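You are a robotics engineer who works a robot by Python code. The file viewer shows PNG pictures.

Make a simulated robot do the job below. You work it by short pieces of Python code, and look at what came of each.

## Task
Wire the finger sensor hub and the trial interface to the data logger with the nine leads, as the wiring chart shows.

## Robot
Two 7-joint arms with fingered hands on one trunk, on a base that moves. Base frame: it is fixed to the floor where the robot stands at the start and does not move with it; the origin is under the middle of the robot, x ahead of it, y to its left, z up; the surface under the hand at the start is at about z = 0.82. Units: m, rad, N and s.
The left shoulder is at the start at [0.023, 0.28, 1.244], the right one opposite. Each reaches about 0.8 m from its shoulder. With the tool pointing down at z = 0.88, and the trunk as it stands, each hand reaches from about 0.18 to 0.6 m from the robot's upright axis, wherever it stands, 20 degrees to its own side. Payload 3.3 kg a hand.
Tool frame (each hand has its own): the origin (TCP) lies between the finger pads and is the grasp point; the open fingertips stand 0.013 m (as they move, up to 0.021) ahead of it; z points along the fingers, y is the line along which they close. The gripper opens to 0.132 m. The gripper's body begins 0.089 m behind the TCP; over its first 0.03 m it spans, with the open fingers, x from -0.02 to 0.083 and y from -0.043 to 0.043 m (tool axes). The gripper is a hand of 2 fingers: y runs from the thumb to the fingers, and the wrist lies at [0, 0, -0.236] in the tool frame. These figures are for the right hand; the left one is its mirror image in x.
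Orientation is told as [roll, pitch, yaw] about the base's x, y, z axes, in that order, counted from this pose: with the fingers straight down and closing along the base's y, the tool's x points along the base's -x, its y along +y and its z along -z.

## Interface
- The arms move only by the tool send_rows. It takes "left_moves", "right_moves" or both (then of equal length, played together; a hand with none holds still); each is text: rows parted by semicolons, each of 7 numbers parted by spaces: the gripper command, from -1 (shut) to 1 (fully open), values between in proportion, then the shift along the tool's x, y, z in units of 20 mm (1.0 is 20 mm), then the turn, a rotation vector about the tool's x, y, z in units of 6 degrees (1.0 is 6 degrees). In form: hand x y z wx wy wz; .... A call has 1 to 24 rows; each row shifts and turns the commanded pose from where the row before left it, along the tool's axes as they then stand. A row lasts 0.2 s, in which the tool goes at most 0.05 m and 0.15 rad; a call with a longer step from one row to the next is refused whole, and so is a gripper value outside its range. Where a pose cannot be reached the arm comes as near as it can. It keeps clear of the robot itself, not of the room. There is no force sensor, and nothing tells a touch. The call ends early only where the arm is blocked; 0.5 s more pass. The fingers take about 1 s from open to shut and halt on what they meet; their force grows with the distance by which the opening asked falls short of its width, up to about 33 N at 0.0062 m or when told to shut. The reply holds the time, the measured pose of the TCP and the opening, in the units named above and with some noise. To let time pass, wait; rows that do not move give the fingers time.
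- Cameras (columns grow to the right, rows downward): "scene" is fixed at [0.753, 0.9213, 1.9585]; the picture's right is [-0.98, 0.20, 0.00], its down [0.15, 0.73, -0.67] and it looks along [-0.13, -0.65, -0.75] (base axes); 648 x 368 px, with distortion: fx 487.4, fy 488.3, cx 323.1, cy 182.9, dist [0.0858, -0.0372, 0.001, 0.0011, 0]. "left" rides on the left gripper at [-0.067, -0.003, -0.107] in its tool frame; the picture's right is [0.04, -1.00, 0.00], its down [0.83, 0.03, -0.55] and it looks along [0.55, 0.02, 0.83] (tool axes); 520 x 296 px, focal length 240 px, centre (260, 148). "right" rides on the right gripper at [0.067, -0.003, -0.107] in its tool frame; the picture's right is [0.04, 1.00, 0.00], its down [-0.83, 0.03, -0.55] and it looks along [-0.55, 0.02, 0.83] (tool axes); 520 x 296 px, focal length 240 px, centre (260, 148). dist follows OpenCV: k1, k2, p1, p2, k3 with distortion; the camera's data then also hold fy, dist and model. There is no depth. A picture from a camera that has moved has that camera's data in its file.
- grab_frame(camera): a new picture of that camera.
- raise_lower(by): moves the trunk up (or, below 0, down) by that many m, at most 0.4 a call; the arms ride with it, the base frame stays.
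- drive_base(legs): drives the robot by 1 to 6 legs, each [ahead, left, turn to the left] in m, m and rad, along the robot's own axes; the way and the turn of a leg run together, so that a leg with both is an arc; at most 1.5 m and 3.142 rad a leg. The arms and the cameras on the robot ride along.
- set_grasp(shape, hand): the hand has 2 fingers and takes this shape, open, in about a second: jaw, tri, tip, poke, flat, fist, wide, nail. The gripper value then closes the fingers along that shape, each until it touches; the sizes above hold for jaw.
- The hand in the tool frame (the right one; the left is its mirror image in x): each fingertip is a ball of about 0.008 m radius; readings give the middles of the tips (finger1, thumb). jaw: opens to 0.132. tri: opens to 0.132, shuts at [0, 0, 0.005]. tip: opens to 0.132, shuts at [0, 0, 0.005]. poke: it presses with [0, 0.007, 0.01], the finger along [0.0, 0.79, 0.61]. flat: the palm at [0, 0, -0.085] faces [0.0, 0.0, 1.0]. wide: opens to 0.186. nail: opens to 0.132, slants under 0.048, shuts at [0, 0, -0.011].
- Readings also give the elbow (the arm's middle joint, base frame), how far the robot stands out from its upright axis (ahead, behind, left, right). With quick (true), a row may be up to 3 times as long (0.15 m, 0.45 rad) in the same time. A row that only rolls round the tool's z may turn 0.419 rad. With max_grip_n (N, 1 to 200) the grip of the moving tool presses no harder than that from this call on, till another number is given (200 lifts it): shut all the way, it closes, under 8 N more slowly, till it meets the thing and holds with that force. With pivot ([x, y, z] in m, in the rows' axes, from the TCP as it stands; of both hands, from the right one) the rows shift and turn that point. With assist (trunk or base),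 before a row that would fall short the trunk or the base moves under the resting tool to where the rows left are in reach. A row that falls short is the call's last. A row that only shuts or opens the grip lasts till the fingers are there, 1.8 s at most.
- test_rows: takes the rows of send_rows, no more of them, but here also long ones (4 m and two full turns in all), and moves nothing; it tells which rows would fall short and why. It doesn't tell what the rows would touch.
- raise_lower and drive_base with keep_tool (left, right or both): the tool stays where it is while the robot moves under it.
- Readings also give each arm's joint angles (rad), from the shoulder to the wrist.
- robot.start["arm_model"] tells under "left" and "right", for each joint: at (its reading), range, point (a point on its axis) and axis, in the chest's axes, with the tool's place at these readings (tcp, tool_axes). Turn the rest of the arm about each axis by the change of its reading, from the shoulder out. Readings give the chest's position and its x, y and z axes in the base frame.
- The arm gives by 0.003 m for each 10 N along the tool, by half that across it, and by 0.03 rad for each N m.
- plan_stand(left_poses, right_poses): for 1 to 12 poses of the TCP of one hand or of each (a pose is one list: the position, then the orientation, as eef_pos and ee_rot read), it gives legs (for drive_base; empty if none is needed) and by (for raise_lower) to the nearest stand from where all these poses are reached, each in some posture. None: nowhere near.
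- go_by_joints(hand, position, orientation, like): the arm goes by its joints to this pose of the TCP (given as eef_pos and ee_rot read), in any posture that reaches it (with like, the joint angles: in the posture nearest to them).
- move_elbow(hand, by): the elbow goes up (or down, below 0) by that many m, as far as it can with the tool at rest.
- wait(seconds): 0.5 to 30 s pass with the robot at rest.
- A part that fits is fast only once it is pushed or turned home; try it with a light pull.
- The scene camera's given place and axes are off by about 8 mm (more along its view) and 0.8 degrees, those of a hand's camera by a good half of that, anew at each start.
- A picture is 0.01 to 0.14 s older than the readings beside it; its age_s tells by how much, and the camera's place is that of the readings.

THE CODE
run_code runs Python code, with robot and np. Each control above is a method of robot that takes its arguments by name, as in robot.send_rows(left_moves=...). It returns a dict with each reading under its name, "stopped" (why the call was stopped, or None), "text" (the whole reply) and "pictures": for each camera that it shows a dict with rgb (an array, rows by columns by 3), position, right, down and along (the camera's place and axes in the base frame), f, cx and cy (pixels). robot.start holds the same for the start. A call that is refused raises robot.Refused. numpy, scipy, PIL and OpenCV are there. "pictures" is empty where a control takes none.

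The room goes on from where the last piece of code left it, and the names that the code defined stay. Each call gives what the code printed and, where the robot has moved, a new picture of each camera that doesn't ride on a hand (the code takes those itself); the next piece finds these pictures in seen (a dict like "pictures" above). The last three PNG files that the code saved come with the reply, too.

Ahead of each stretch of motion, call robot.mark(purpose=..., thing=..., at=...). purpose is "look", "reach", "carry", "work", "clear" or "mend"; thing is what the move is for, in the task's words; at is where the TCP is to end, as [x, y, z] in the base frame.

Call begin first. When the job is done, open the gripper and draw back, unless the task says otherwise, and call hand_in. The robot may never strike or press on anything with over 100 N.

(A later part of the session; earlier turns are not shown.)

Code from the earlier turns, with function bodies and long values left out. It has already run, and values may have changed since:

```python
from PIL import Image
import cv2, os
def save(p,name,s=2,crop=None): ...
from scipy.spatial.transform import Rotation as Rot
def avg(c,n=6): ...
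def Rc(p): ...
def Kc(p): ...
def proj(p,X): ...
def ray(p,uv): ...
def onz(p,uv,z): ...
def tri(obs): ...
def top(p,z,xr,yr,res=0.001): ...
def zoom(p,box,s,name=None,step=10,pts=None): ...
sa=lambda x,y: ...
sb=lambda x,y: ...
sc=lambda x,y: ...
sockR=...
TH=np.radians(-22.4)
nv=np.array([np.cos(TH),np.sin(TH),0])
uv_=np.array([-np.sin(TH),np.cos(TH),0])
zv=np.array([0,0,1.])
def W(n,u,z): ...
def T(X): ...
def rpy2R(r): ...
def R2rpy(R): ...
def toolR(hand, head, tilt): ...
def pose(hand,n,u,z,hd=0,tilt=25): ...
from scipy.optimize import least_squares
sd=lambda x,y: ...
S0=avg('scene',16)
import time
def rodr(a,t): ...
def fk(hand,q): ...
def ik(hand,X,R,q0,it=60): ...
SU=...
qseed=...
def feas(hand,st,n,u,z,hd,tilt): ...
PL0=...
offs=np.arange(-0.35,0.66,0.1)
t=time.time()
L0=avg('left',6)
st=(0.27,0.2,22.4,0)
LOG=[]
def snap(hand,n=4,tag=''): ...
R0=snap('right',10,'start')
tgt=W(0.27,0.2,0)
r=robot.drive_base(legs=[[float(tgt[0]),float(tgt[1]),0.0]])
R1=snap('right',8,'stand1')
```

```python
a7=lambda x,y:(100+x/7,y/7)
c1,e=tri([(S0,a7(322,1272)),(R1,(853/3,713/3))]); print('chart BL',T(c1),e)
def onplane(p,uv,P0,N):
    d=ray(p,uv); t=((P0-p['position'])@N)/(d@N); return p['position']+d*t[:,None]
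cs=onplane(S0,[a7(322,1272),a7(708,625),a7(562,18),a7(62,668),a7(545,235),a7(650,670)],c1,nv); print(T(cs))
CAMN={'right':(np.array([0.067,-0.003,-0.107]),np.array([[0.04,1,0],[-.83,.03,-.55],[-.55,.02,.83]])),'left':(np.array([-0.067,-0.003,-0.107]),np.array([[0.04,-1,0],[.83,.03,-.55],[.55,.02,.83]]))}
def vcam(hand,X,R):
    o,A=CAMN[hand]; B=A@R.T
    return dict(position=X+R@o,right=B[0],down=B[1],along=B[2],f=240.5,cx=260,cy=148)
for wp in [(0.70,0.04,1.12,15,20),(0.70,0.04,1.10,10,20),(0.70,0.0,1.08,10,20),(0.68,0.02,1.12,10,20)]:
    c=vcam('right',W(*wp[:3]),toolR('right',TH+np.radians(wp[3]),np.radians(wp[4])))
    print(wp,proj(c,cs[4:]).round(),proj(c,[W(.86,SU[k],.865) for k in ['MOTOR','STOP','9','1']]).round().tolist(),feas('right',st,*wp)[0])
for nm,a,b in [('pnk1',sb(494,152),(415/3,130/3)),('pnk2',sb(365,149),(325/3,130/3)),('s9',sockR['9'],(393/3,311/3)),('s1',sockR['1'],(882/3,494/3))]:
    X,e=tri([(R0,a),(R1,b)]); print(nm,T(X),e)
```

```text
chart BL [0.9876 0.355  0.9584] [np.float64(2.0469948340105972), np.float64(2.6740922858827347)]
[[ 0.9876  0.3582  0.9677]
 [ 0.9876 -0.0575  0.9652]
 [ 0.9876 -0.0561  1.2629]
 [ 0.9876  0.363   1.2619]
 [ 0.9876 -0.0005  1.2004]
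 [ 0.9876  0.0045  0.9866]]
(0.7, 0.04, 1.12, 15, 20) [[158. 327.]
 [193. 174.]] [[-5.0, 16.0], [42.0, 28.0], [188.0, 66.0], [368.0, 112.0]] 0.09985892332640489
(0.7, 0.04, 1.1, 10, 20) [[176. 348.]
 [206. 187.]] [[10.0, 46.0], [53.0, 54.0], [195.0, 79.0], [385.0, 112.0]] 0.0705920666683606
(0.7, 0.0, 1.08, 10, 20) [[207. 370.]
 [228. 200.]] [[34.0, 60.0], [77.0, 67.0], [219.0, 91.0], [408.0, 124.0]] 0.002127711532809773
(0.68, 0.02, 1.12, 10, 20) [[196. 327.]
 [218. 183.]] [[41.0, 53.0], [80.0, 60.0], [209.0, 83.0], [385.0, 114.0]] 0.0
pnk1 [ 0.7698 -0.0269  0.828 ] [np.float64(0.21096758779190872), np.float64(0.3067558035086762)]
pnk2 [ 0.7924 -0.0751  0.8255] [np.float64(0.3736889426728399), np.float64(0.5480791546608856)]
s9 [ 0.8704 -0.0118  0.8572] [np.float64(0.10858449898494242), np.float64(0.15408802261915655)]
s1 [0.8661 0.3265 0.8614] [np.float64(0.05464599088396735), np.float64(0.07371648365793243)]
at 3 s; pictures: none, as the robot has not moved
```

```python
from scipy.interpolate import PchipInterpolator, CubicSpline
STATE={'r':r}; CMD={}; GRIP={'right':0.132,'left':0.132}
def meas(hand): 
    r=STATE['r']; return np.array(r[hand+'_eef_pos']),rpy2R(r[hand+'_ee_rot'])
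for h in ('left','right'): CMD[h]=meas(h)
def ht(hand,R):
    R=R@np.diag([-1,-1,1.]) if hand=='left' else R
    y=R[:,1]; head=np.arctan2(-y[0],y[1]); f=np.array([np.cos(head),np.sin(head),0])
    return (np.degrees(head-TH)+180)%360-180,np.degrees(np.arctan2(R[:,2]@f,-R[2,2]))
def TR(hand,hd,tilt): return toolR(hand,TH+np.radians(hd),np.radians(tilt))
def g2(w): return float(np.clip(2*w/0.132-1,-1,1))
def mkrows(P0,R0_,poses):
    rows=[];p,R=P0,R0_
    for X,Rn,w in poses:
        d=R.T@(X-p)/0.02; a=Rot.from_matrix(R.T@Rn).as_rotvec()/np.radians(6)
        rows.append(' '.join('%.4f'%v for v in [g2(w),*d,*a])); p,R=X,Rn
    return rows
def plan(hand,wps,vmax=0.042,wmax=0.135,hd0=None,ease=True,grip=None,gfrac=(0,1)):
    # wps: (n,u,z,heading,tilt) ; a smooth path through them from the commanded pose
    P0,R0_=CMD[hand]; h0,t0=ht(hand,R0_)
    if hd0 is not None: h0+=360*round((hd0-h0)/360)
    A=np.array([[*T(P0),h0,t0]]+[list(w) for w in wps],float)
    err=Rot.from_matrix(TR(hand,h0,t0).T@R0_).as_rotvec()
    cost=lambda D:np.maximum(np.linalg.norm(D[:,:3],axis=1)/vmax,np.radians(np.linalg.norm(D[:,3:],axis=1))/wmax)
    s=np.r_[0,np.cumsum(np.maximum(cost(np.diff(A,axis=0)),1e-6))]
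    f=PchipInterpolator(s,A); ss=np.linspace(0,s[-1],400); B=f(ss); L=np.r_[0,np.cumsum(cost(np.diff(B,axis=0)))]+np.linspace(0,1e-9,400)
    N=int(np.ceil(L[-1]+(1 if ease and L[-1]>1.5 else 0))); N=max(N,1)
    wts=np.ones(N)
    if ease and N>=3: wts[0]=0.55; wts[-1]=0.45
    fr=np.cumsum(wts)/wts.sum(); B=f(np.interp(fr*L[-1],L,ss)); B[-1]=A[-1]
    g0=GRIP[hand]; g1=g0 if grip is None else grip
    out=[]
    for b,x in zip(B,fr):
        k=np.clip((x-gfrac[0])/(gfrac[1]-gfrac[0]),0,1)
        out.append((W(*b[:3]),TR(hand,b[3],b[4])@Rot.from_rotvec(err*(1-x)).as_matrix(),g0+(g1-g0)*k))
    return out
def test(hand,poses):
    return robot.test_rows(**{hand+'_moves':';'.join(mkrows(*CMD[hand],poses)[:24])})['text']
def show(hand):
    X,R=meas(hand); r=STATE['r']; Xc,Rc_=CMD[hand]
    print(hand,'t',r['clock'],'pos',T(X),'hd,tilt',np.round(ht(hand,R),1),'meas-cmd mm',(T(X-Xc)*1000).round(1),'deg',np.degrees(T(Rot.from_matrix(R@Rc_.T).as_rotvec())).round(1),'grip',r[hand+'_grip_width'],'q',np.round(r[hand+'_joint angles'],2),'stopped',r['stopped'])
def send(hand,poses,quiet=False,**kw):
    for i in range(0,len(poses),24):
        ch=poses[i:i+24]
        r=robot.send_rows(**{hand+'_moves':';'.join(mkrows(*CMD[hand],ch))},**kw)
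        STATE['r']=r; CMD[hand]=ch[-1][:2]; GRIP[hand]=ch[-1][2]
        if r['stopped']: 
            print('STOPPED',r['text']); show(hand); CMD[hand]=meas(hand); raise RuntimeError('stopped')
    if not quiet: show(hand)
    return r
def mark(purpose,thing,nuz): robot.mark(purpose=purpose,thing=thing,at=[round(float(v),4) for v in W(*nuz[:3])])
for wp in [(0.72,0.0,1.13,10,27),(0.73,0.0,1.12,10,27),(0.73,0.0,1.10,10,30)]:
    c=vcam('right',W(*wp[:3]),TR('right',*wp[3:]))
    ps=plan('right',[wp]); print(proj(c,cs[4:]).round().tolist(),len(ps),test('right',ps))
```

```text
[[217.0, 288.0], [233.0, 148.0]] 6 every row is in reach
right fingertips at the last pose, as now bent (base frame): [[0.682, -0.203, 1.126], [0.65, -0.348, 1.126]]
[[217.0, 297.0], [233.0, 151.0]] 6 every row is in reach
right fingertips at the last pose, as now bent (base frame): [[0.691, -0.207, 1.116], [0.659, -0.352, 1.116]]
[[217.0, 303.0], [233.0, 152.0]] 6 every row is in reach
right fingertips at the last pose, as now bent (base frame): [[0.691, -0.207, 1.096], [0.66, -0.352, 1.096]]
at 3 s; pictures: scene
```

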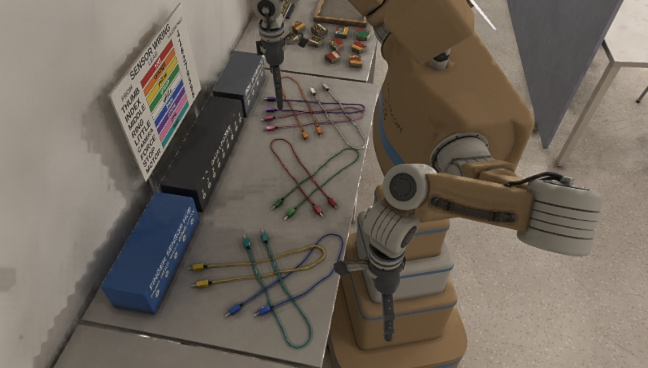

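```python
mark('reach','pink lead',(0.79,-0.08,0.835))
ps=plan('right',[(0.72,0.0,1.125,12,27)])
send('right',ps)
R2=snap('right',8,'way1'); Image.fromarray(cv2.resize(R2['rgb'][::-1,::-1],None,fx=3,fy=3,interpolation=cv2.INTER_CUBIC)).save('a.png')
X,R=meas('right'); print(R.T@(R2['position']-X), (Rc(R2)@R))
```

```text
right t 5.6 pos [ 0.7175 -0.0022  1.1247] hd,tilt [11.9 26.9] meas-cmd mm [-2.5 -2.2 -0.3] deg [-0.2  0.1 -0.1] grip 0.1319 q [ 2.76  0.99 -2.18  2.49 -1.36  0.22  1.56] stopped None
[ 0.0675 -0.0031 -0.1071] [[ 0.0423  0.9991 -0.0024]
 [-0.8322  0.0339 -0.5535]
 [-0.5529  0.0254  0.8329]]
at 6 s; pictures: scene, a.png
```

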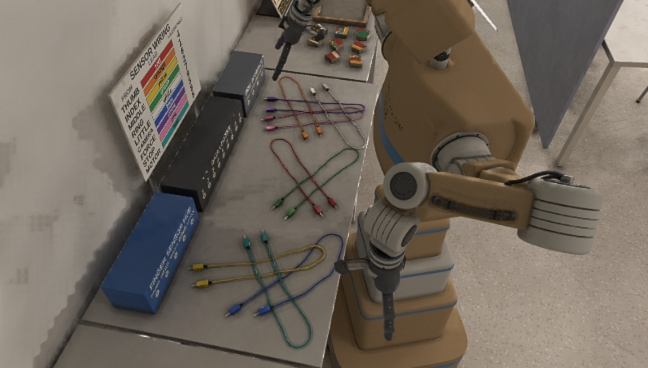

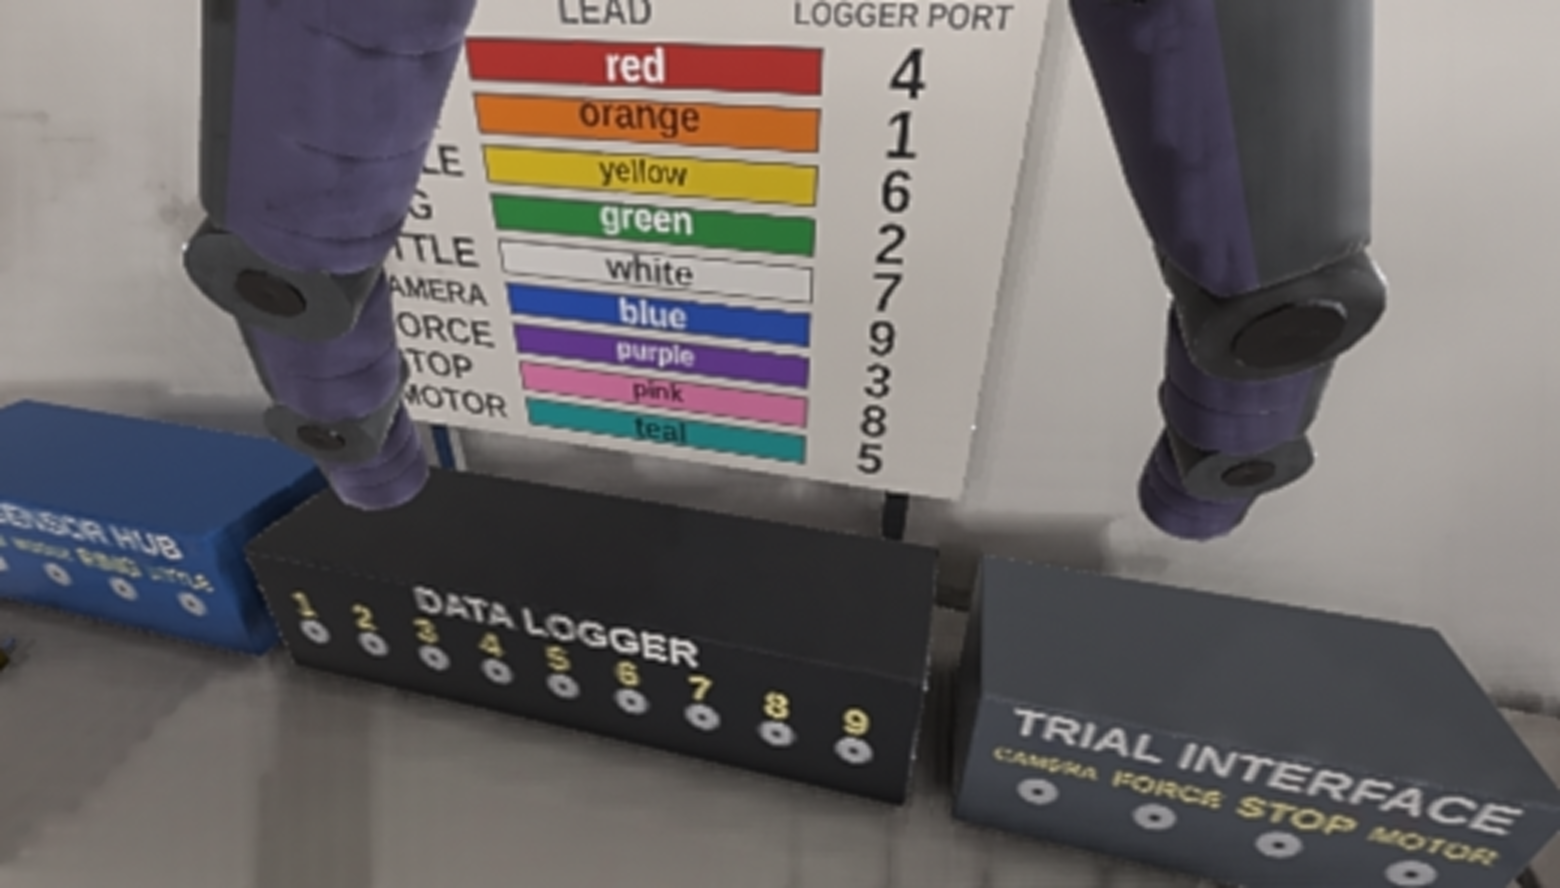

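```python
CHART={'red':('THUMB','4'),'orange':('INDEX','1'),'yellow':('MIDDLE','6'),'green':('RING','2'),'white':('LITTLE','7'),'blue':('CAMERA','9'),'purple':('FORCE','3'),'pink':('STOP','8'),'teal':('MOTOR','5')}
HUB=['THUMB','INDEX','MIDDLE','RING','LITTLE']; LG=[str(i) for i in range(1,10)]; TI=['CAMERA','FORCE','STOP','MOTOR']
def rect(p,C,ex,ey,half,res):
    a=np.arange(-half[0],half[0]+res/2,res); b=np.arange(-half[1],half[1]+res/2,res)
    A,B=np.meshgrid(a,b); X=C+A.reshape(-1,1)*ex+B.reshape(-1,1)*ey
    uv=proj(p,X).astype(np.float32)
    return cv2.remap(p['rgb'],uv[:,0].reshape(A.shape),uv[:,1].reshape(A.shape),cv2.INTER_CUBIC,borderMode=cv2.BORDER_CONSTANT)
def ringfit(p,uv0,ro=0.0085,ri=0.0028,search=0.005,nface=0.868):
    C=onplane(p,uv0,W(nface,0,0),nv)[0]; res=0.00025; m=ro+0.0025
    im=rect(p,C,-uv_,-zv,(m+search,m+search),res)[:,:,:].astype(np.float32).mean(2)
    a=np.arange(-m,m+res/2,res); rr=np.hypot(*np.meshgrid(a,a)); t=((rr<ro)&(rr>ri)).astype(np.float32); t=cv2.GaussianBlur(t,(0,0),3)
    sc_=cv2.matchTemplate(im,t,cv2.TM_CCOEFF_NORMED,mask=(rr<=m).astype(np.float32)); sc_=np.nan_to_num(sc_,nan=0,posinf=0,neginf=0)
    j,i=np.unravel_index(sc_.argmax(),sc_.shape)
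    if 0<i<sc_.shape[1]-1 and 0<j<sc_.shape[0]-1:
        q=lambda l,c,r_:0.5*(l-r_)/(l-2*c+r_-1e-12)
        di=q(*sc_[j,i-1:i+2]); dj=q(*sc_[j-1:j+2,i])
    else: return np.array(uv0),0
    X=C-uv_*((i+di)*res-search)-zv*((j+dj)*res-search)
    return proj(p,X)[0],float(sc_.max())
f3=lambda x,y:(x/3-1/3,y/3-1/3); fl=lambda x,y:(519-(x/3-1/3),295-(y/3-1/3))
o1={'9':f3(393,311),'8':f3(462,337),'7':f3(530,362),'6':f3(594,386),'5':f3(656,409),'4':f3(716,432),'3':f3(774,453),'2':f3(829,474),'1':f3(882,494),'CAMERA':f3(228,247),'FORCE':f3(120,207),'LITTLE':f3(994,537),'RING':f3(1056,560),'MIDDLE':f3(1117,582)}
o2={'1':fl(315,632),'2':fl(373,644),'3':fl(433,657),'4':fl(497,671),'5':fl(563,685),'6':fl(631,701),'7':fl(702,717),'8':fl(776,734),'9':fl(853,750),'CAMERA':fl(1037,792),'FORCE':fl(1154,818),'STOP':fl(1278,845),'MOTOR':fl(1410,873),'LITTLE':fl(192,604),'RING':fl(123,589),'MIDDLE':fl(57,574)}
for p,o in [(R0,sockR),(R1,o1),(R2,o2)]:
    p['obs']={}
    for k,uv in o.items():
        q,s=ringfit(p,uv); 
        if s>0.7: p['obs'][k]=q
        print(k,(q-uv).round(1),round(s,2),end='; ')
    print()
Image.fromarray(np.vstack([rect(p,W(.868,-0.05,.86),-uv_,-zv,(0.25,0.05),0.0003) for p in (R0,R1,R2)])).save('a.png')
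for k in LG+TI[:2]+HUB[3:]:
    X,e=tri([(p,p['obs'][k]) for p in (R0,R1,R2) if k in p['obs']]); print(k,T(X),np.round(e,2))
```

```text
1 [ 0.  -0.1] 0.93; 2 [-0.  0.] 0.93; 3 [0.  0.1] 0.93; 4 [-0.1 -0. ] 0.94; 5 [-0.1  0. ] 0.94; 6 [0.1 0.1] 0.95; 7 [ 0.1 -0. ] 0.95; 8 [0.1 0. ] 0.95; 9 [0.1 0. ] 0.95; CAMERA [0. 0.] 0.94; FORCE [ 0.2 -0.2] 0.78; LITTLE [0.1 0. ] 0.92; RING [0.3 0.4] 0.89; 
9 [ 0.1 -0.6] 0.94; 8 [ 0.5 -0.4] 0.95; 7 [ 0.2 -0.3] 0.95; 6 [ 0.4 -0.2] 0.95; 5 [ 0.3 -0.1] 0.94; 4 [ 0.3 -0.2] 0.95; 3 [0.1 0. ] 0.93; 2 [ 0.1 -0.1] 0.93; 1 [ 0.2 -0. ] 0.92; CAMERA [-0.4 -0.2] 0.92; FORCE [ 0.2 -0.2] 0.94; LITTLE [ 0.2 -0.2] 0.87; RING [0.4 0. ] 0.86; MIDDLE [-0.1  0.2] 0.86; 
1 [0.2 0.5] 0.94; 2 [0.1 0.2] 0.94; 3 [-0.2 -0. ] 0.95; 4 [0.1 0.1] 0.95; 5 [ 0.1 -0.1] 0.95; 6 [0.  0.1] 0.96; 7 [0.  0.2] 0.95; 8 [-0.   0.4] 0.96; 9 [-0.1  0.1] 0.93; CAMERA [-0.1  0.4] 0.95; FORCE [-0.   0.4] 0.95; STOP [-0.1  0.3] 0.95; MOTOR [-0.2 -0.1] 0.93; LITTLE [0.2 0.3] 0.91; RING [0.2 0.4] 0.91; MIDDLE [0.1 0.3] 0.88; 
1 [0.8645 0.3253 0.8624] [0.07 0.2  0.15]
2 [0.8646 0.2831 0.8624] [0.07 0.14 0.1 ]
3 [0.8649 0.2412 0.8621] [0.05 0.12 0.13]
4 [0.8652 0.1992 0.8619] [0.08 0.07 0.14]
5 [0.8657 0.1569 0.8615] [0.17 0.02 0.26]
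6 [0.8659 0.1149 0.8612] [0.15 0.04 0.24]
7 [0.8664 0.0728 0.8608] [0.17 0.08 0.31]
8 [0.867  0.0308 0.8601] [0.2  0.14 0.34]
9 [ 0.8674 -0.0115  0.8598] [0.24 0.21 0.47]
CAMERA [ 0.8686 -0.1053  0.8584] [0.25 0.32 0.56]
FORCE [ 0.8684 -0.1598  0.8584] [0.25 0.3  0.66]
RING [0.8638 0.4752 0.8631] [0.09 0.29 0.33]
LITTLE [0.8641 0.4192 0.8629] [0.07 0.24 0.26]
at 6 s; pictures: a.png
```

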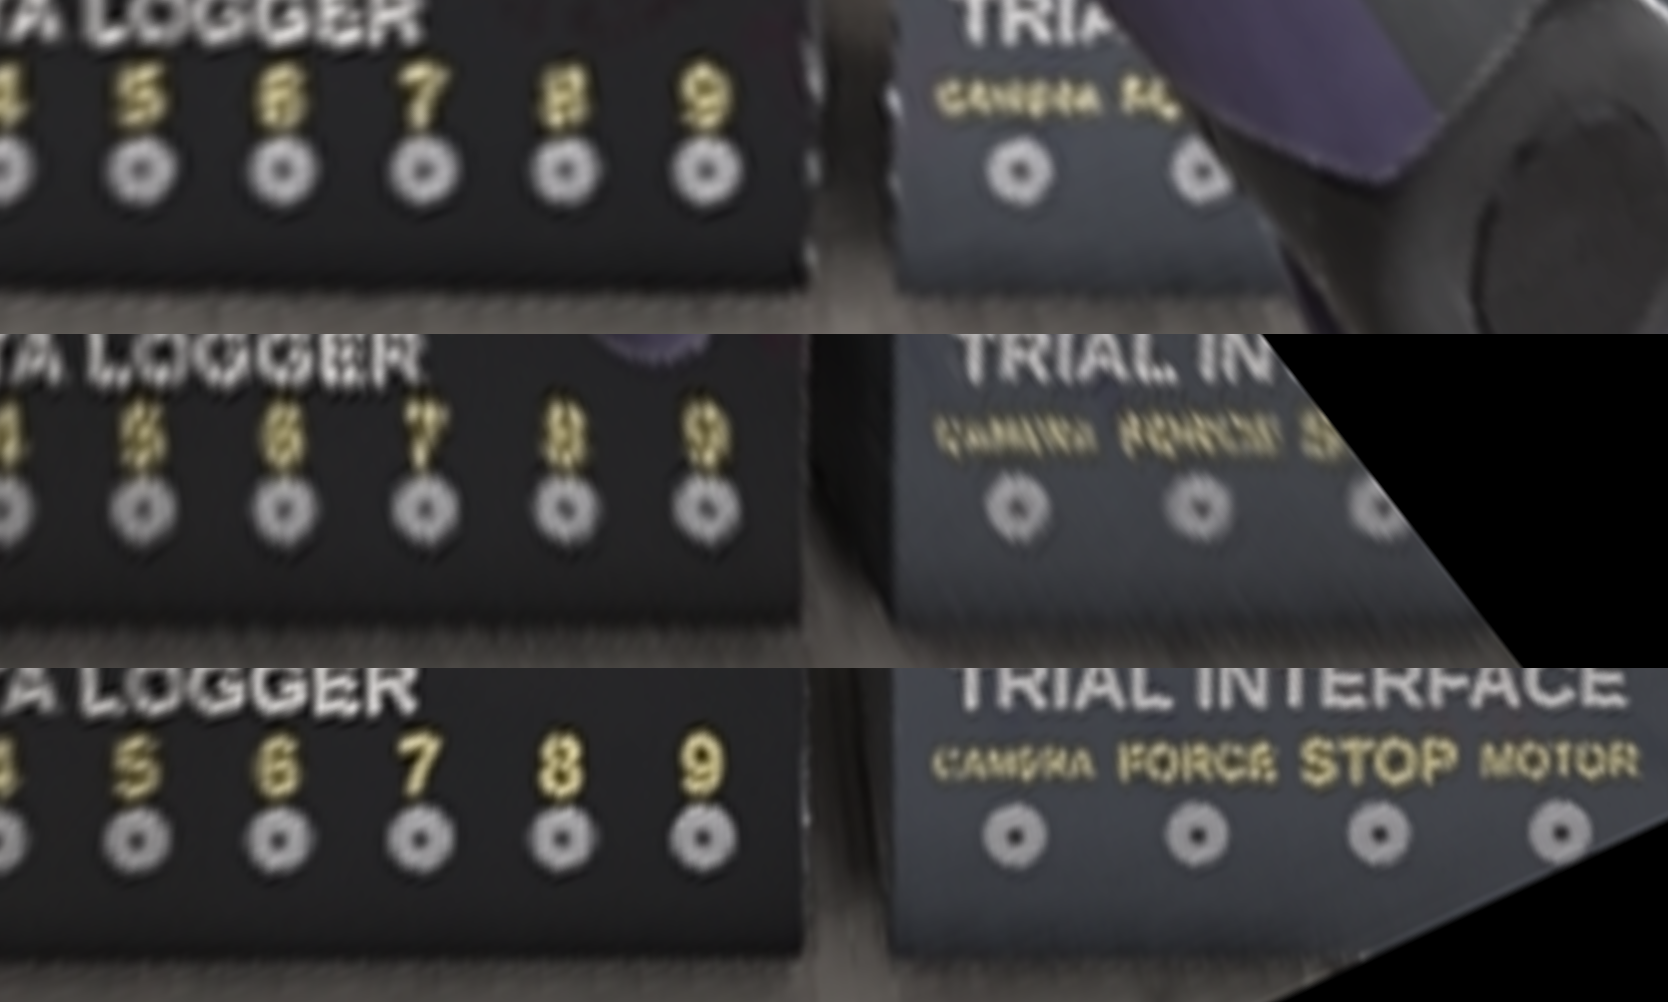

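```python
for nm,a,b in [('pur2',sb(105,98),f3(130,85)),('pur1',sb(257,124),f3(242,105))]:
    X,e=tri([(R0,a),(R1,b)]); print(nm,T(X),e)
Image.fromarray(rect(R1,W(.76,-0.1,.835),-uv_,-nv,(0.15,0.1),0.0003)).save('b.png')
mark('reach','purple lead',(0.815,-0.178,0.835))
ps=plan('right',[(0.775,-0.175,0.93,8,18)],grip=0.05)
print(test('right',ps)); send('right',ps)
R3=snap('right',8,'above'); 
def upr(p,name,s=3,box=None,pts=None):
    z=zoom(p,box or (0,0,520,296),s,None,20,pts); Image.fromarray(z).save(name)
upr(R3,'a.png')
```

```text
pur2 [ 0.8137 -0.1781  0.8221] [np.float64(0.03238538409515537), np.float64(0.04956864338679464)]
pur1 [ 0.7971 -0.1186  0.8263] [np.float64(0.17849757625163418), np.float64(0.2670242741147707)]
every row is in reach
right fingertips at the last pose, as now bent (base frame): [[0.668, -0.386, 0.925], [0.631, -0.529, 0.925]]
right t 8.3 pos [ 0.7744 -0.1753  0.9318] hd,tilt [ 7.8 18. ] meas-cmd mm [-0.6 -0.3  1.8] deg [ 0.1 -0.  -0.2] grip 0.0488 q [ 2.4   1.61 -2.44  1.95 -1.27 -0.22  0.57] stopped None
at 8 s; pictures: scene, b.png, a.png
```

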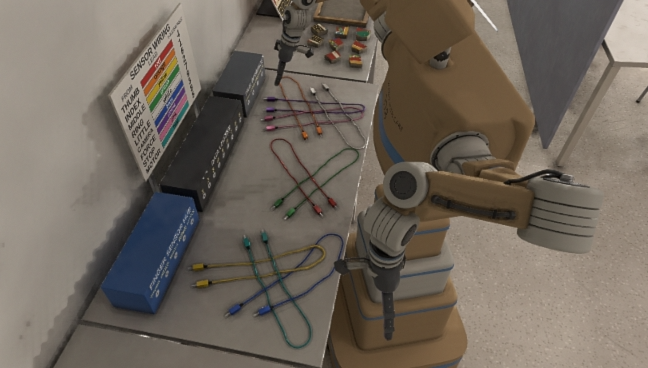

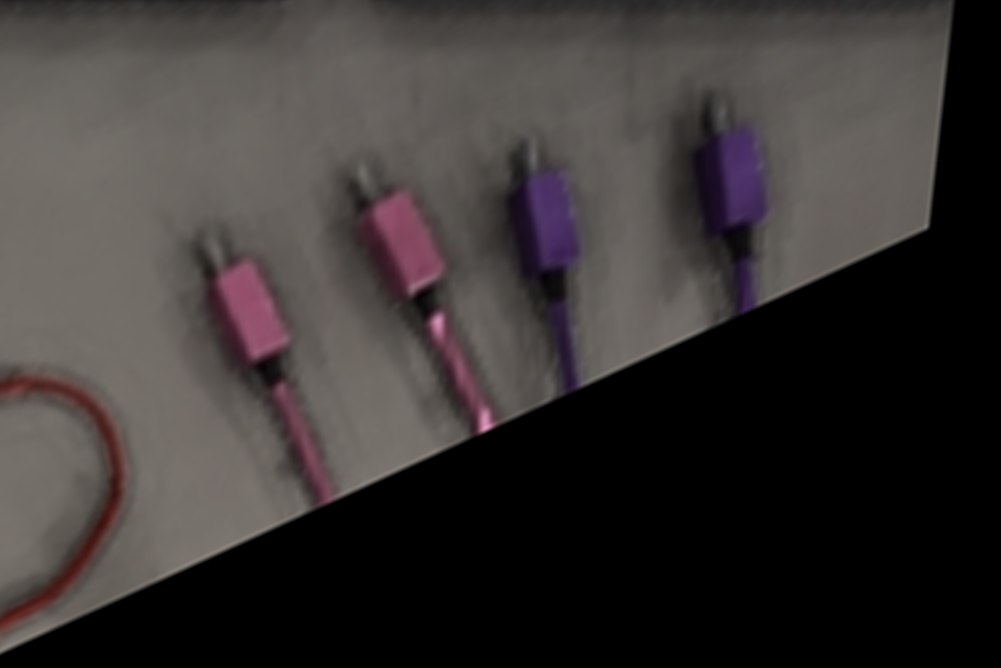

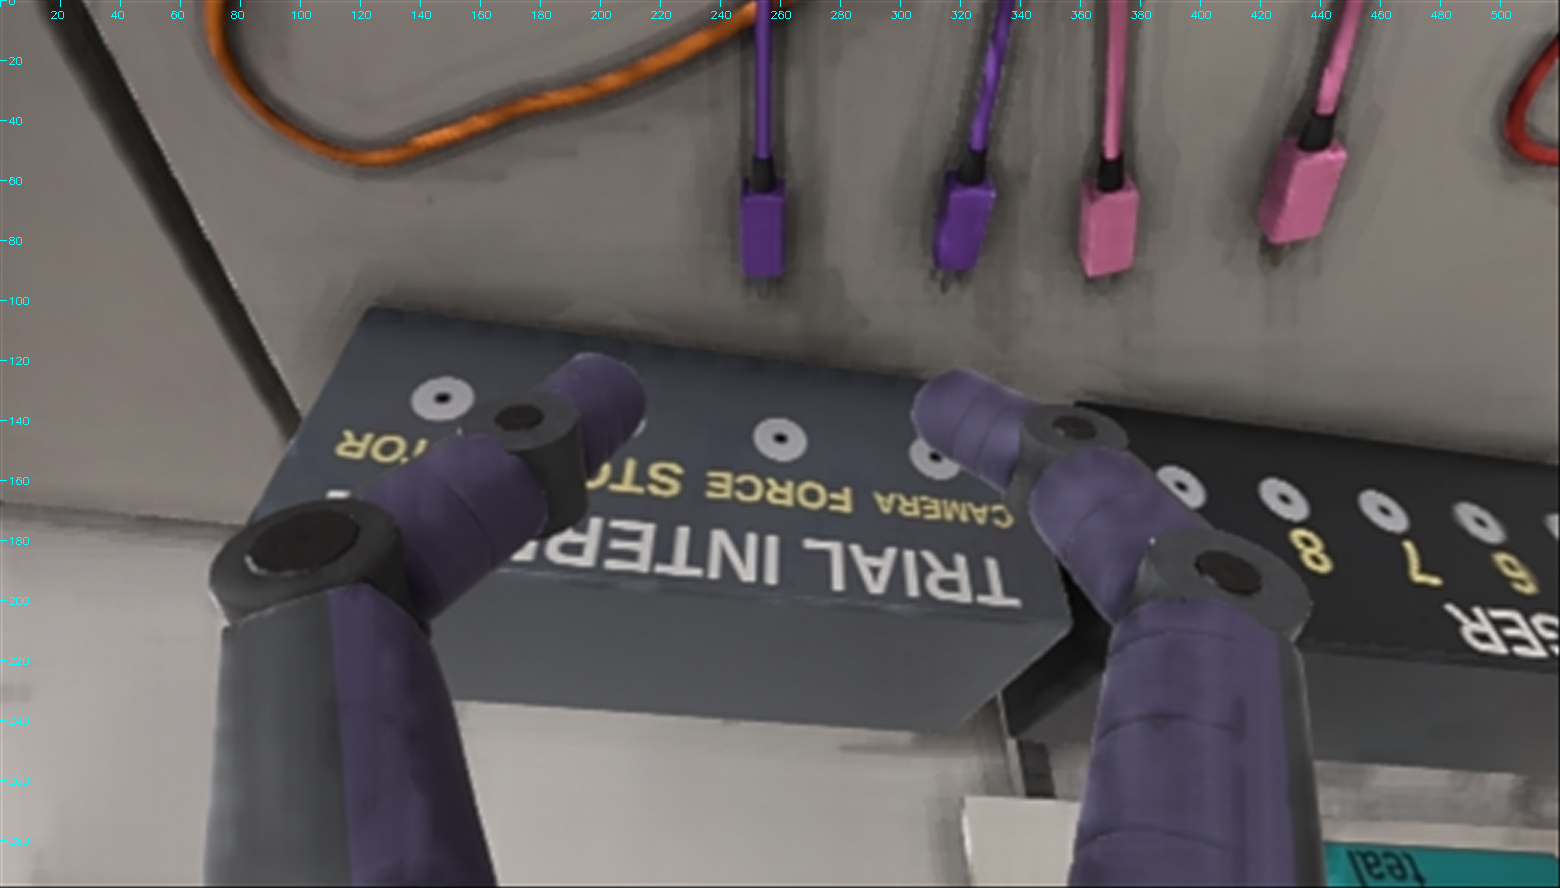

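```python
zoom(R3,(230,35,460,110),7,'a.png')
o3={'MOTOR':(442/3,398/3),'FORCE':(780/3,438/3),'8':(1284/3,498/3),'7':(1384/3,510/3),'6':(1479/3,522/3)}
R3['obs']={k:ringfit(R3,uv,ro=0.009,ri=0.0023)[0] for k,uv in o3.items()}
del R0['obs']['FORCE']; del R0['obs']['RING']
print(STATE['r']['right_fingertips'])
# model: sockets on three straight rows
def sockpos(g):
    n0,dth,z0,uL,pL,uH,pH,uT,pT,dnH,dnT=g
    d={}
    for i,k in enumerate(LG): d[k]=(n0,uL-pL*(i-4))
    for i,k in enumerate(HUB): d[k]=(n0+dnH,uH-pH*(i-2))
    for i,k in enumerate(TI): d[k]=(n0+dnT,uT-pT*(i-1.5))
    return {k:W(n-dth*(u-0.157),u,z0) for k,(n,u) in d.items()}
G=np.array([0.866,0,0.861,0.157,0.042,0.53,0.055,-0.187,0.055,0,0])
CAL={'right':np.zeros(7),'left':np.zeros(7)}
def corr(p,cal=None,dp=None):
    c=CAL[p['hand']] if cal is None else cal
    R=Rc(p); q=dict(p); pos=p['position']+R.T@c[:3]; Rn=Rot.from_rotvec(c[3:6]).as_matrix()@R
    if dp is not None:
        piv=pos+Rn[2]*0.125
        D=Rot.from_rotvec(dp[3:]).as_matrix(); pos=piv+D@(pos-piv)+dp[:3]; Rn=Rn@D.T
    q.update(position=pos,right=Rn[0],down=Rn[1],along=Rn[2],f=p['f']*(1+c[6])); return q
def bundle(shots,sp=0.0005,sr=0.0015,verbose=True,extra=None):
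    global G
    shots=[p for p in shots if len(p.get('obs',{}))>0]; n=len(shots)
    def res(v):
        g=v[:11]; cal={'right':v[11:18],'left':v[18:25]}; S=sockpos(g); out=[]
        for i,p in enumerate(shots):
            dp=v[25+6*i:31+6*i]; q=corr(p,cal[p['hand']],dp); ks=list(p['obs'])
            out.append(((proj(q,[S[k] for k in ks])-np.array([p['obs'][k] for k in ks]))/0.15).ravel()); out.append(dp/np.r_[[sp*p.get('w',1)]*3,[sr*p.get('w',1)]*3])
        for h in cal: out.append(cal[h]/np.r_[[0.003]*3,[0.006]*3,0.002])
        out.append(g[9:]/0.002); out.append([(g[6]-0.055)/0.002])
        if extra: out.append(extra(cal,g))
        return np.concatenate(out)
    v0=np.r_[G,CAL['right'],CAL['left'],np.zeros(6*n)]
    s=least_squares(res,v0,x_scale=0.001,loss='soft_l1',f_scale=2); v=s.x
    G=v[:11]; CAL['right']=v[11:18]; CAL['left']=v[18:25]
    for i,p in enumerate(shots): p['dp']=v[25+6*i:31+6*i]
    if verbose:
        sd_=np.sqrt(np.diag(np.linalg.inv(s.jac.T@s.jac)))
        print('G',G,'\n sd',sd_[:11]*1000); print('calR',v[11:18]*1000,sd_[11:18]*1000); print('calL',v[18:25]*1000,sd_[18:25]*1000); print('rms',np.sqrt(np.mean(s.fun**2)))
        for p in shots[-8:]: print(p['tag'],(p['dp']*1000).round(1))
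bundle(LOG)
```

```text
[[-0.0002, 0.0318, 0.0053], [-0.0002, -0.0329, 0.0052]]
G [ 0.8661  0.0046  0.8596  0.1559  0.0423  0.5314  0.0561 -0.1895  0.0551  0.0002 -0.    ] 
 sd [2.3778 2.6115 1.9999 2.8871 0.0847 3.292  0.2678 2.8047 0.1754 0.2477 0.2163]
calR [ 0.0659  1.548  -0.6903 -5.0673  2.6289  1.551   0.5089] [2.7213 1.6763 1.8851 2.615  2.0072 1.7518 1.8408]
calL [ 0.  0. -0.  0. -0. -0. -0.] [3. 3. 3. 6. 6. 6. 2.]
rms 0.2952308632255934
start [ 0.3  0.1 -0.   0.1 -0.7  0.3]
stand1 [-0.2  0.4  0.1 -0.2  0.8  0.1]
way1 [-0.2 -0.5 -0.3  0.   0.5 -1.3]
above [ 0.1 -0.1  0.1  0.2 -0.3  0.8]
at 8 s; pictures: a.png
```

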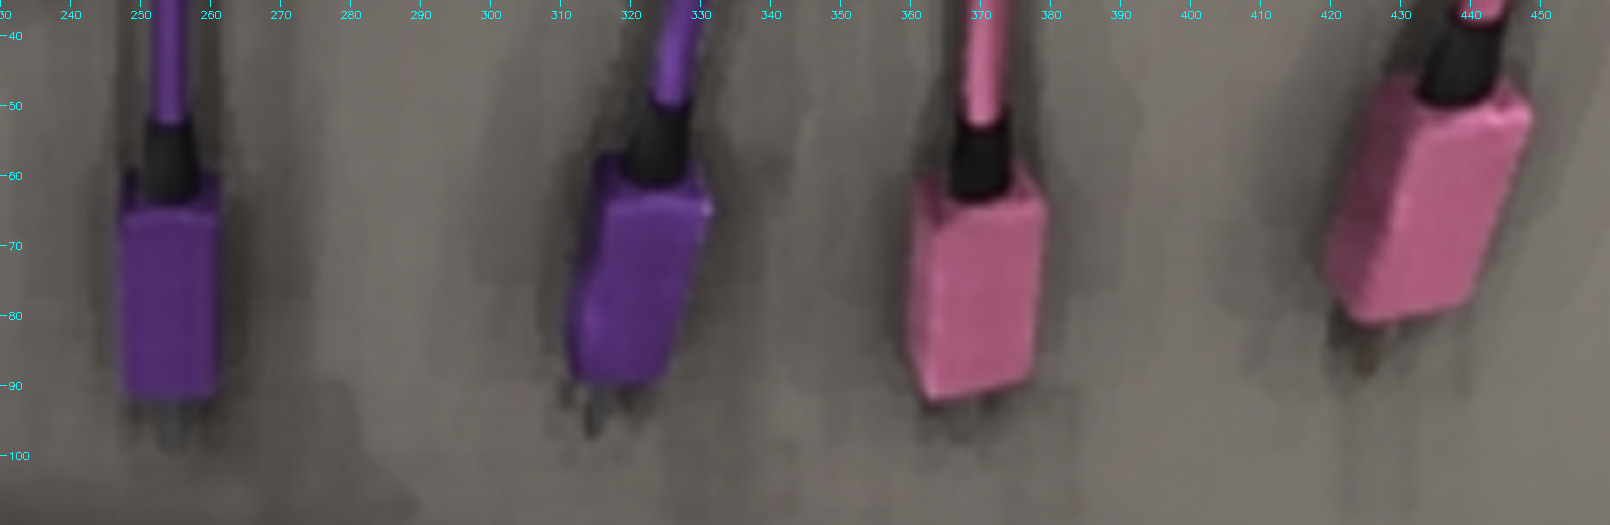

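```python
def toolpose(p):
    # tool pose that belongs to the picture's nominal camera pose
    o,A=MOUNT[p['hand']]; Rt=Rc(p).T@A; return p['position']-Rt@o,Rt
def orth(A): u,s,v=np.linalg.svd(A); return u@v
est=[]
for p,X,rp in [(R0,[0.3618,-0.191,1.1618],[0.001,0,0.002]),(R1,[0.683,-0.1096,1.1617],[-0.003,0.002,-0.002]),(R3,STATE['r']['right_eef_pos'],STATE['r']['right_ee_rot'])]:
    R=rpy2R(rp); est.append((R.T@(p['position']-X),Rc(p)@R)); print(est[-1][0],est[-1][1].ravel())
pr=STATE['r']['pictures']; print(pr.keys())
A_=orth(np.mean([e[1] for e in est]+[np.array([[0.0423,0.9991,-0.0024],[-0.8322,0.0339,-0.5535],[-0.5529,0.0254,0.8329]])],0)); o_=np.mean([e[0] for e in est]+[[0.0675,-0.0031,-0.1071]],0)
print(A_,o_)
M_=np.diag([-1,1,1.])
MOUNT={'right':(o_,A_),'left':(M_@o_,np.diag([-1,1,1.])@A_@M_)}
print(MOUNT['left'])
def sph(p,C,rad):
    d=C-p['position']; L=np.linalg.norm(d); d/=L; a=np.cross(d,[0.3,0.5,0.8]); a/=np.linalg.norm(a); b=np.cross(d,a); t=np.linspace(0,2*np.pi,24,endpoint=False)
    return proj(p,C-d*rad**2/L+rad*np.sqrt(1-(rad/L)**2)*(np.outer(np.cos(t),a)+np.outer(np.sin(t),b)))
ims=[]
for p,tips in [(R2,[[-0.0005,0.0735,0.0055],[-0.0003,-0.0732,0.0045]]),(R3,STATE['r']['right_fingertips'])]:
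    X,R=toolpose(p); q=corr(p); row=[]
    for t in tips:
        C=X+R@np.array(t); c=proj(q,C)[0].round()
        row.append(zoom(p,(c[0]-30,c[1]-25,c[0]+30,c[1]+25),12,None,10,sph(q,C,0.008)))
    ims.append(np.hstack(row[::-1]))
Image.fromarray(np.vstack(ims)).save('a.png')
```

```text
[ 0.0684 -0.0015 -0.1078] [ 0.0383  0.9993  0.0025 -0.8328  0.0333 -0.5525 -0.5522  0.0191  0.8335]
[ 0.0676 -0.0031 -0.1075] [ 0.0403  0.9992 -0.0015 -0.832   0.0327 -0.5538 -0.5533  0.0236  0.8327]
[ 0.0671 -0.0044 -0.1078] [ 0.0406  0.9992 -0.0003 -0.8337  0.0337 -0.5512 -0.5508  0.0226  0.8344]
dict_keys([])
[[ 0.0404  0.9992 -0.0004]
 [-0.8327  0.0334 -0.5528]
 [-0.5523  0.0227  0.8333]] [ 0.0677 -0.003  -0.1075]
(array([-0.0677, -0.003 , -0.1075]), array([[ 0.0404, -0.9992,  0.0004],
       [ 0.8327,  0.0334, -0.5528],
       [ 0.5523,  0.0227,  0.8333]]))
at 8 s; pictures: a.png
```

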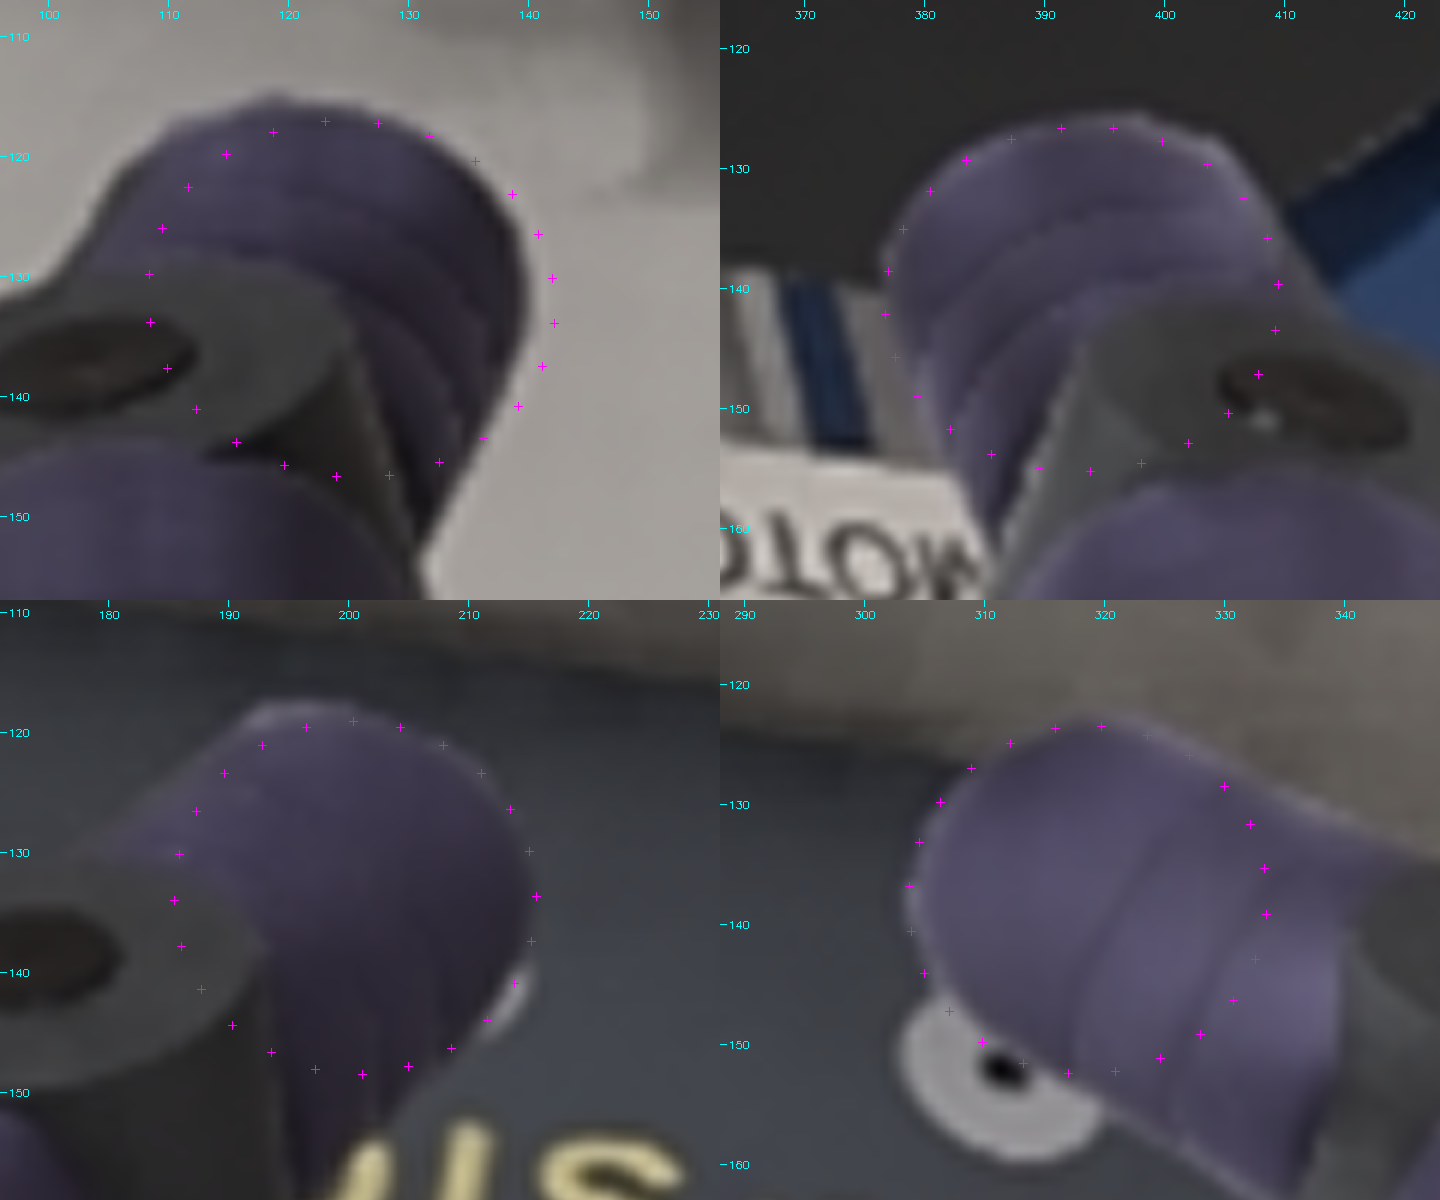

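```python
from scipy.ndimage import map_coordinates, gaussian_filter1d
TIPOBS=[]
def tipcam(hand,cal):
    o,A=MOUNT[hand]; return corr(dict(position=o,right=A[0],down=A[1],along=A[2],f=240.5,cx=260,cy=148,hand=hand),cal)
c=tipcam('right',CAL['right'])
for t,d,s in [([-0.0002,0.0318,0.0053],(0,-.4),.8),([-0.0002,-0.0329,0.0052],(-.3,-.4),.8),([-0.0005,0.0735,0.0055],(0,-.3),1.5),([-0.0003,-0.0732,0.0045],(-2,-.8),1.5)]:
    TIPOBS.append(('right',np.array(t),proj(c,t)[0]+d,s))
def extra(cal,g): return np.concatenate([(proj(tipcam(h,cal[h]),t)[0]-uv)/s for h,t,uv,s in TIPOBS])
bundle(LOG,sp=0.0006,sr=0.0015,extra=extra)
def cam(p): return corr(p,None,p.get('dp'))
COL={'purple':(85,45,120),'pink':(185,95,130),'red':(130,40,40),'green':(45,110,45),'yellow':(175,140,30),'blue':(40,60,140),'teal':(35,130,120),'orange':(205,105,30),'white':None}
def score(p,col):
    im=p['rgb'].astype(float)
    if COL[col] is None: return im.min(2)/100
    c=np.array(COL[col],float); c-=c.mean(); c/=np.linalg.norm(c)
    im=im*np.array([0.95,1.0,1.05]); g=im.mean(2); return (im@c)/(g+25)
DIM=np.array([0.030,0.014,0.014])
SG=np.array([[a,b,c] for a in(-1,1) for b in(-1,1) for c in(-1,1)],float)
def plugR(hd,pitch=0,roll=0): return Rot.from_euler('ZYX',[TH+np.radians(hd),-np.radians(pitch),np.radians(roll)]).as_matrix()
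def corners(C,R,dim): return C+(SG*dim/2)@R.T
def edgeobs(q,sc_,C,R,dim,rng,mask=None,thr=0.04):
    uv=proj(q,corners(C,R,dim)); hull=cv2.convexHull(uv.astype(np.float32),returnPoints=False).ravel(); cen=uv.mean(0); out=[]
    for a,b in zip(hull,np.roll(hull,-1)):
        e=uv[b]-uv[a]; L=np.linalg.norm(e)
        if L<3: continue
        nrm=np.array([e[1],-e[0]])/L; sgn=1 if nrm@(uv[a]-cen)>0 else -1; nrm*=sgn
        back=SG[a,0]<0 and SG[b,0]<0
        for t in np.linspace(0.15,0.85,max(2,int(L/1.5))):
            if back and SG[a,1]!=SG[b,1]: continue
            x=uv[a]+t*e; ss=np.arange(-rng,rng+.01,0.25); pts=x+ss[:,None]*nrm
            if pts.min()<0 or pts[:,0].max()>sc_.shape[1]-1 or pts[:,1].max()>sc_.shape[0]-1: continue
            if mask is not None and mask[int(round(x[1])),int(round(x[0]))]: continue
            pr=map_coordinates(sc_,[pts[:,1],pts[:,0]],order=1); d=-gaussian_filter1d(pr,2.5,order=1)*4
            k=np.argmax(d*np.exp(-0.5*(ss/(rng*1.2))**2))
            if k in(0,len(ss)-1) or d[k]<thr: continue
            lo,hi=max(k-4,0),min(k+5,len(ss)); w=np.clip(d[lo:hi],0,None)**2
            out.append((a,b,sgn,x+nrm*(w@ss[lo:hi]/w.sum())))
    return out
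def edgeres(q,C,R,dim,ob):
    if not ob: return np.zeros(0)
    uv=proj(q,corners(C,R,dim)); a=np.array([o[0] for o in ob]); b=np.array([o[1] for o in ob]); x=np.array([o[3] for o in ob])
    e=uv[b]-uv[a]; e/=np.linalg.norm(e,axis=1)[:,None]; return (x-uv[a])[:,0]*e[:,1]-(x-uv[a])[:,1]*e[:,0]
def drawplug(z,q,C,R,dim,box,s,pin=0.014):
    uv=(proj(q,corners(C,R,dim))-box[:2])*s
    for i in range(8):
        for j in range(i):
            if np.abs(SG[i]-SG[j]).sum()==2: cv2.line(z,tuple(uv[i].round().astype(int)),tuple(uv[j].round().astype(int)),(0,255,0),1)
    t=(proj(q,[C+R[:,0]*(dim[0]/2+pin)])-box[:2])*s; cv2.circle(z,tuple(t[0].round().astype(int)),3,(255,255,0),1)
def plugview(p,C,R,half=22,s=8,q=None,pts=None):
    q=q or cam(p); c=proj(q,C)[0].round(); box=np.array([c[0]-half,c[1]-half,c[0]+half,c[1]+half])
    z=zoom(p,box,s,None,10,pts); drawplug(z,q,C,R,DIM,box,s); return z
names=[('purple',.812,-.178,8),('purple',.797,-.119,12),('pink',.79,-.075,25),('pink',.768,-.027,22)]
v=np.r_[np.array([n[1:] for n in names]).ravel(),0.829,DIM]
views=[R0,R1,R3]; SC={(i,c):score(p,c) for i,p in enumerate(views) for c in('purple','pink')}
for rng in (5,4,3,2.5,2):
    OB={(i,j):edgeobs(cam(p),SC[i,names[j][0]],W(v[3*j],v[3*j+1],v[12]),plugR(v[3*j+2]),v[13:],rng) for i,p in enumerate(views) for j in range(4)}
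    f=lambda v:np.concatenate([edgeres(cam(views[i]),W(v[3*j],v[3*j+1],v[12]),plugR(v[3*j+2]),v[13:],ob) for (i,j),ob in OB.items()])
    s=least_squares(f,v,loss='soft_l1',f_scale=0.4,x_scale=np.r_[[.001,.001,1]*4,[.001]*4]); v=s.x; print(v,np.sqrt(np.mean(s.fun**2)))
DIM=v[13:].copy()
Image.fromarray(np.vstack([np.hstack([plugview(p,W(v[3*j],v[3*j+1],v[12]),plugR(v[3*j+2]),26,7) for j in range(4)]) for p in views])).save('a.png')
```

```text
G [ 0.8667  0.0047  0.8594  0.1562  0.0423  0.5319  0.0561 -0.1892  0.0552  0.0002 -0.    ] 
 sd [1.3075 2.5416 0.9848 0.7243 0.0905 1.5544 0.2699 0.6707 0.1775 0.2477 0.2164]
calR [ 0.2672  1.6784 -0.0568 -4.5617  2.798   1.6889  0.3406] [0.3712 0.4247 0.8022 2.5115 1.7732 1.6813 1.8247]
calL [-0. -0. -0. -0. -0. -0.  0.] [3. 3. 3. 6. 6. 6. 2.]
rms 0.28517082216436007
start [ 0.3  0.1 -0.   0.  -0.5  0.2]
stand1 [-0.2  0.5  0.2 -0.4  0.6  0.1]
way1 [-0.3 -0.5 -0.4  0.1  0.5 -1.2]
above [ 0.2 -0.1  0.1  0.3 -0.3  0.8]
[ 0.8086 -0.1777  9.0939  0.7959 -0.1198 10.6411  0.7897 -0.0762 25.4266  0.7683 -0.0288 25.6226  0.8271  0.028   0.0125  0.0115] 0.5007940559274124
[ 0.8089 -0.1777  9.5818  0.7957 -0.1198 10.9504  0.79   -0.076  25.3335  0.7686 -0.0288 25.4101  0.827   0.0273  0.0126  0.011 ] 0.4346671465517526
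[ 0.809  -0.1777  9.3016  0.7957 -0.1199 10.8095  0.7901 -0.076  25.308   0.7687 -0.0287 25.3101  0.827   0.0272  0.0126  0.0109] 0.40945230584492487
[ 0.809  -0.1776  9.4565  0.7956 -0.1199 10.7659  0.7901 -0.076  25.3043  0.7687 -0.0287 25.1787  0.827   0.0273  0.0126  0.0109] 0.3846025583345263
[ 0.809  -0.1776  9.3516  0.7957 -0.1199 10.6638  0.7901 -0.076  25.1929  0.7687 -0.0287 25.107   0.827   0.0272  0.0126  0.0109] 0.3121046606288672
at 8 s; pictures: a.png
```

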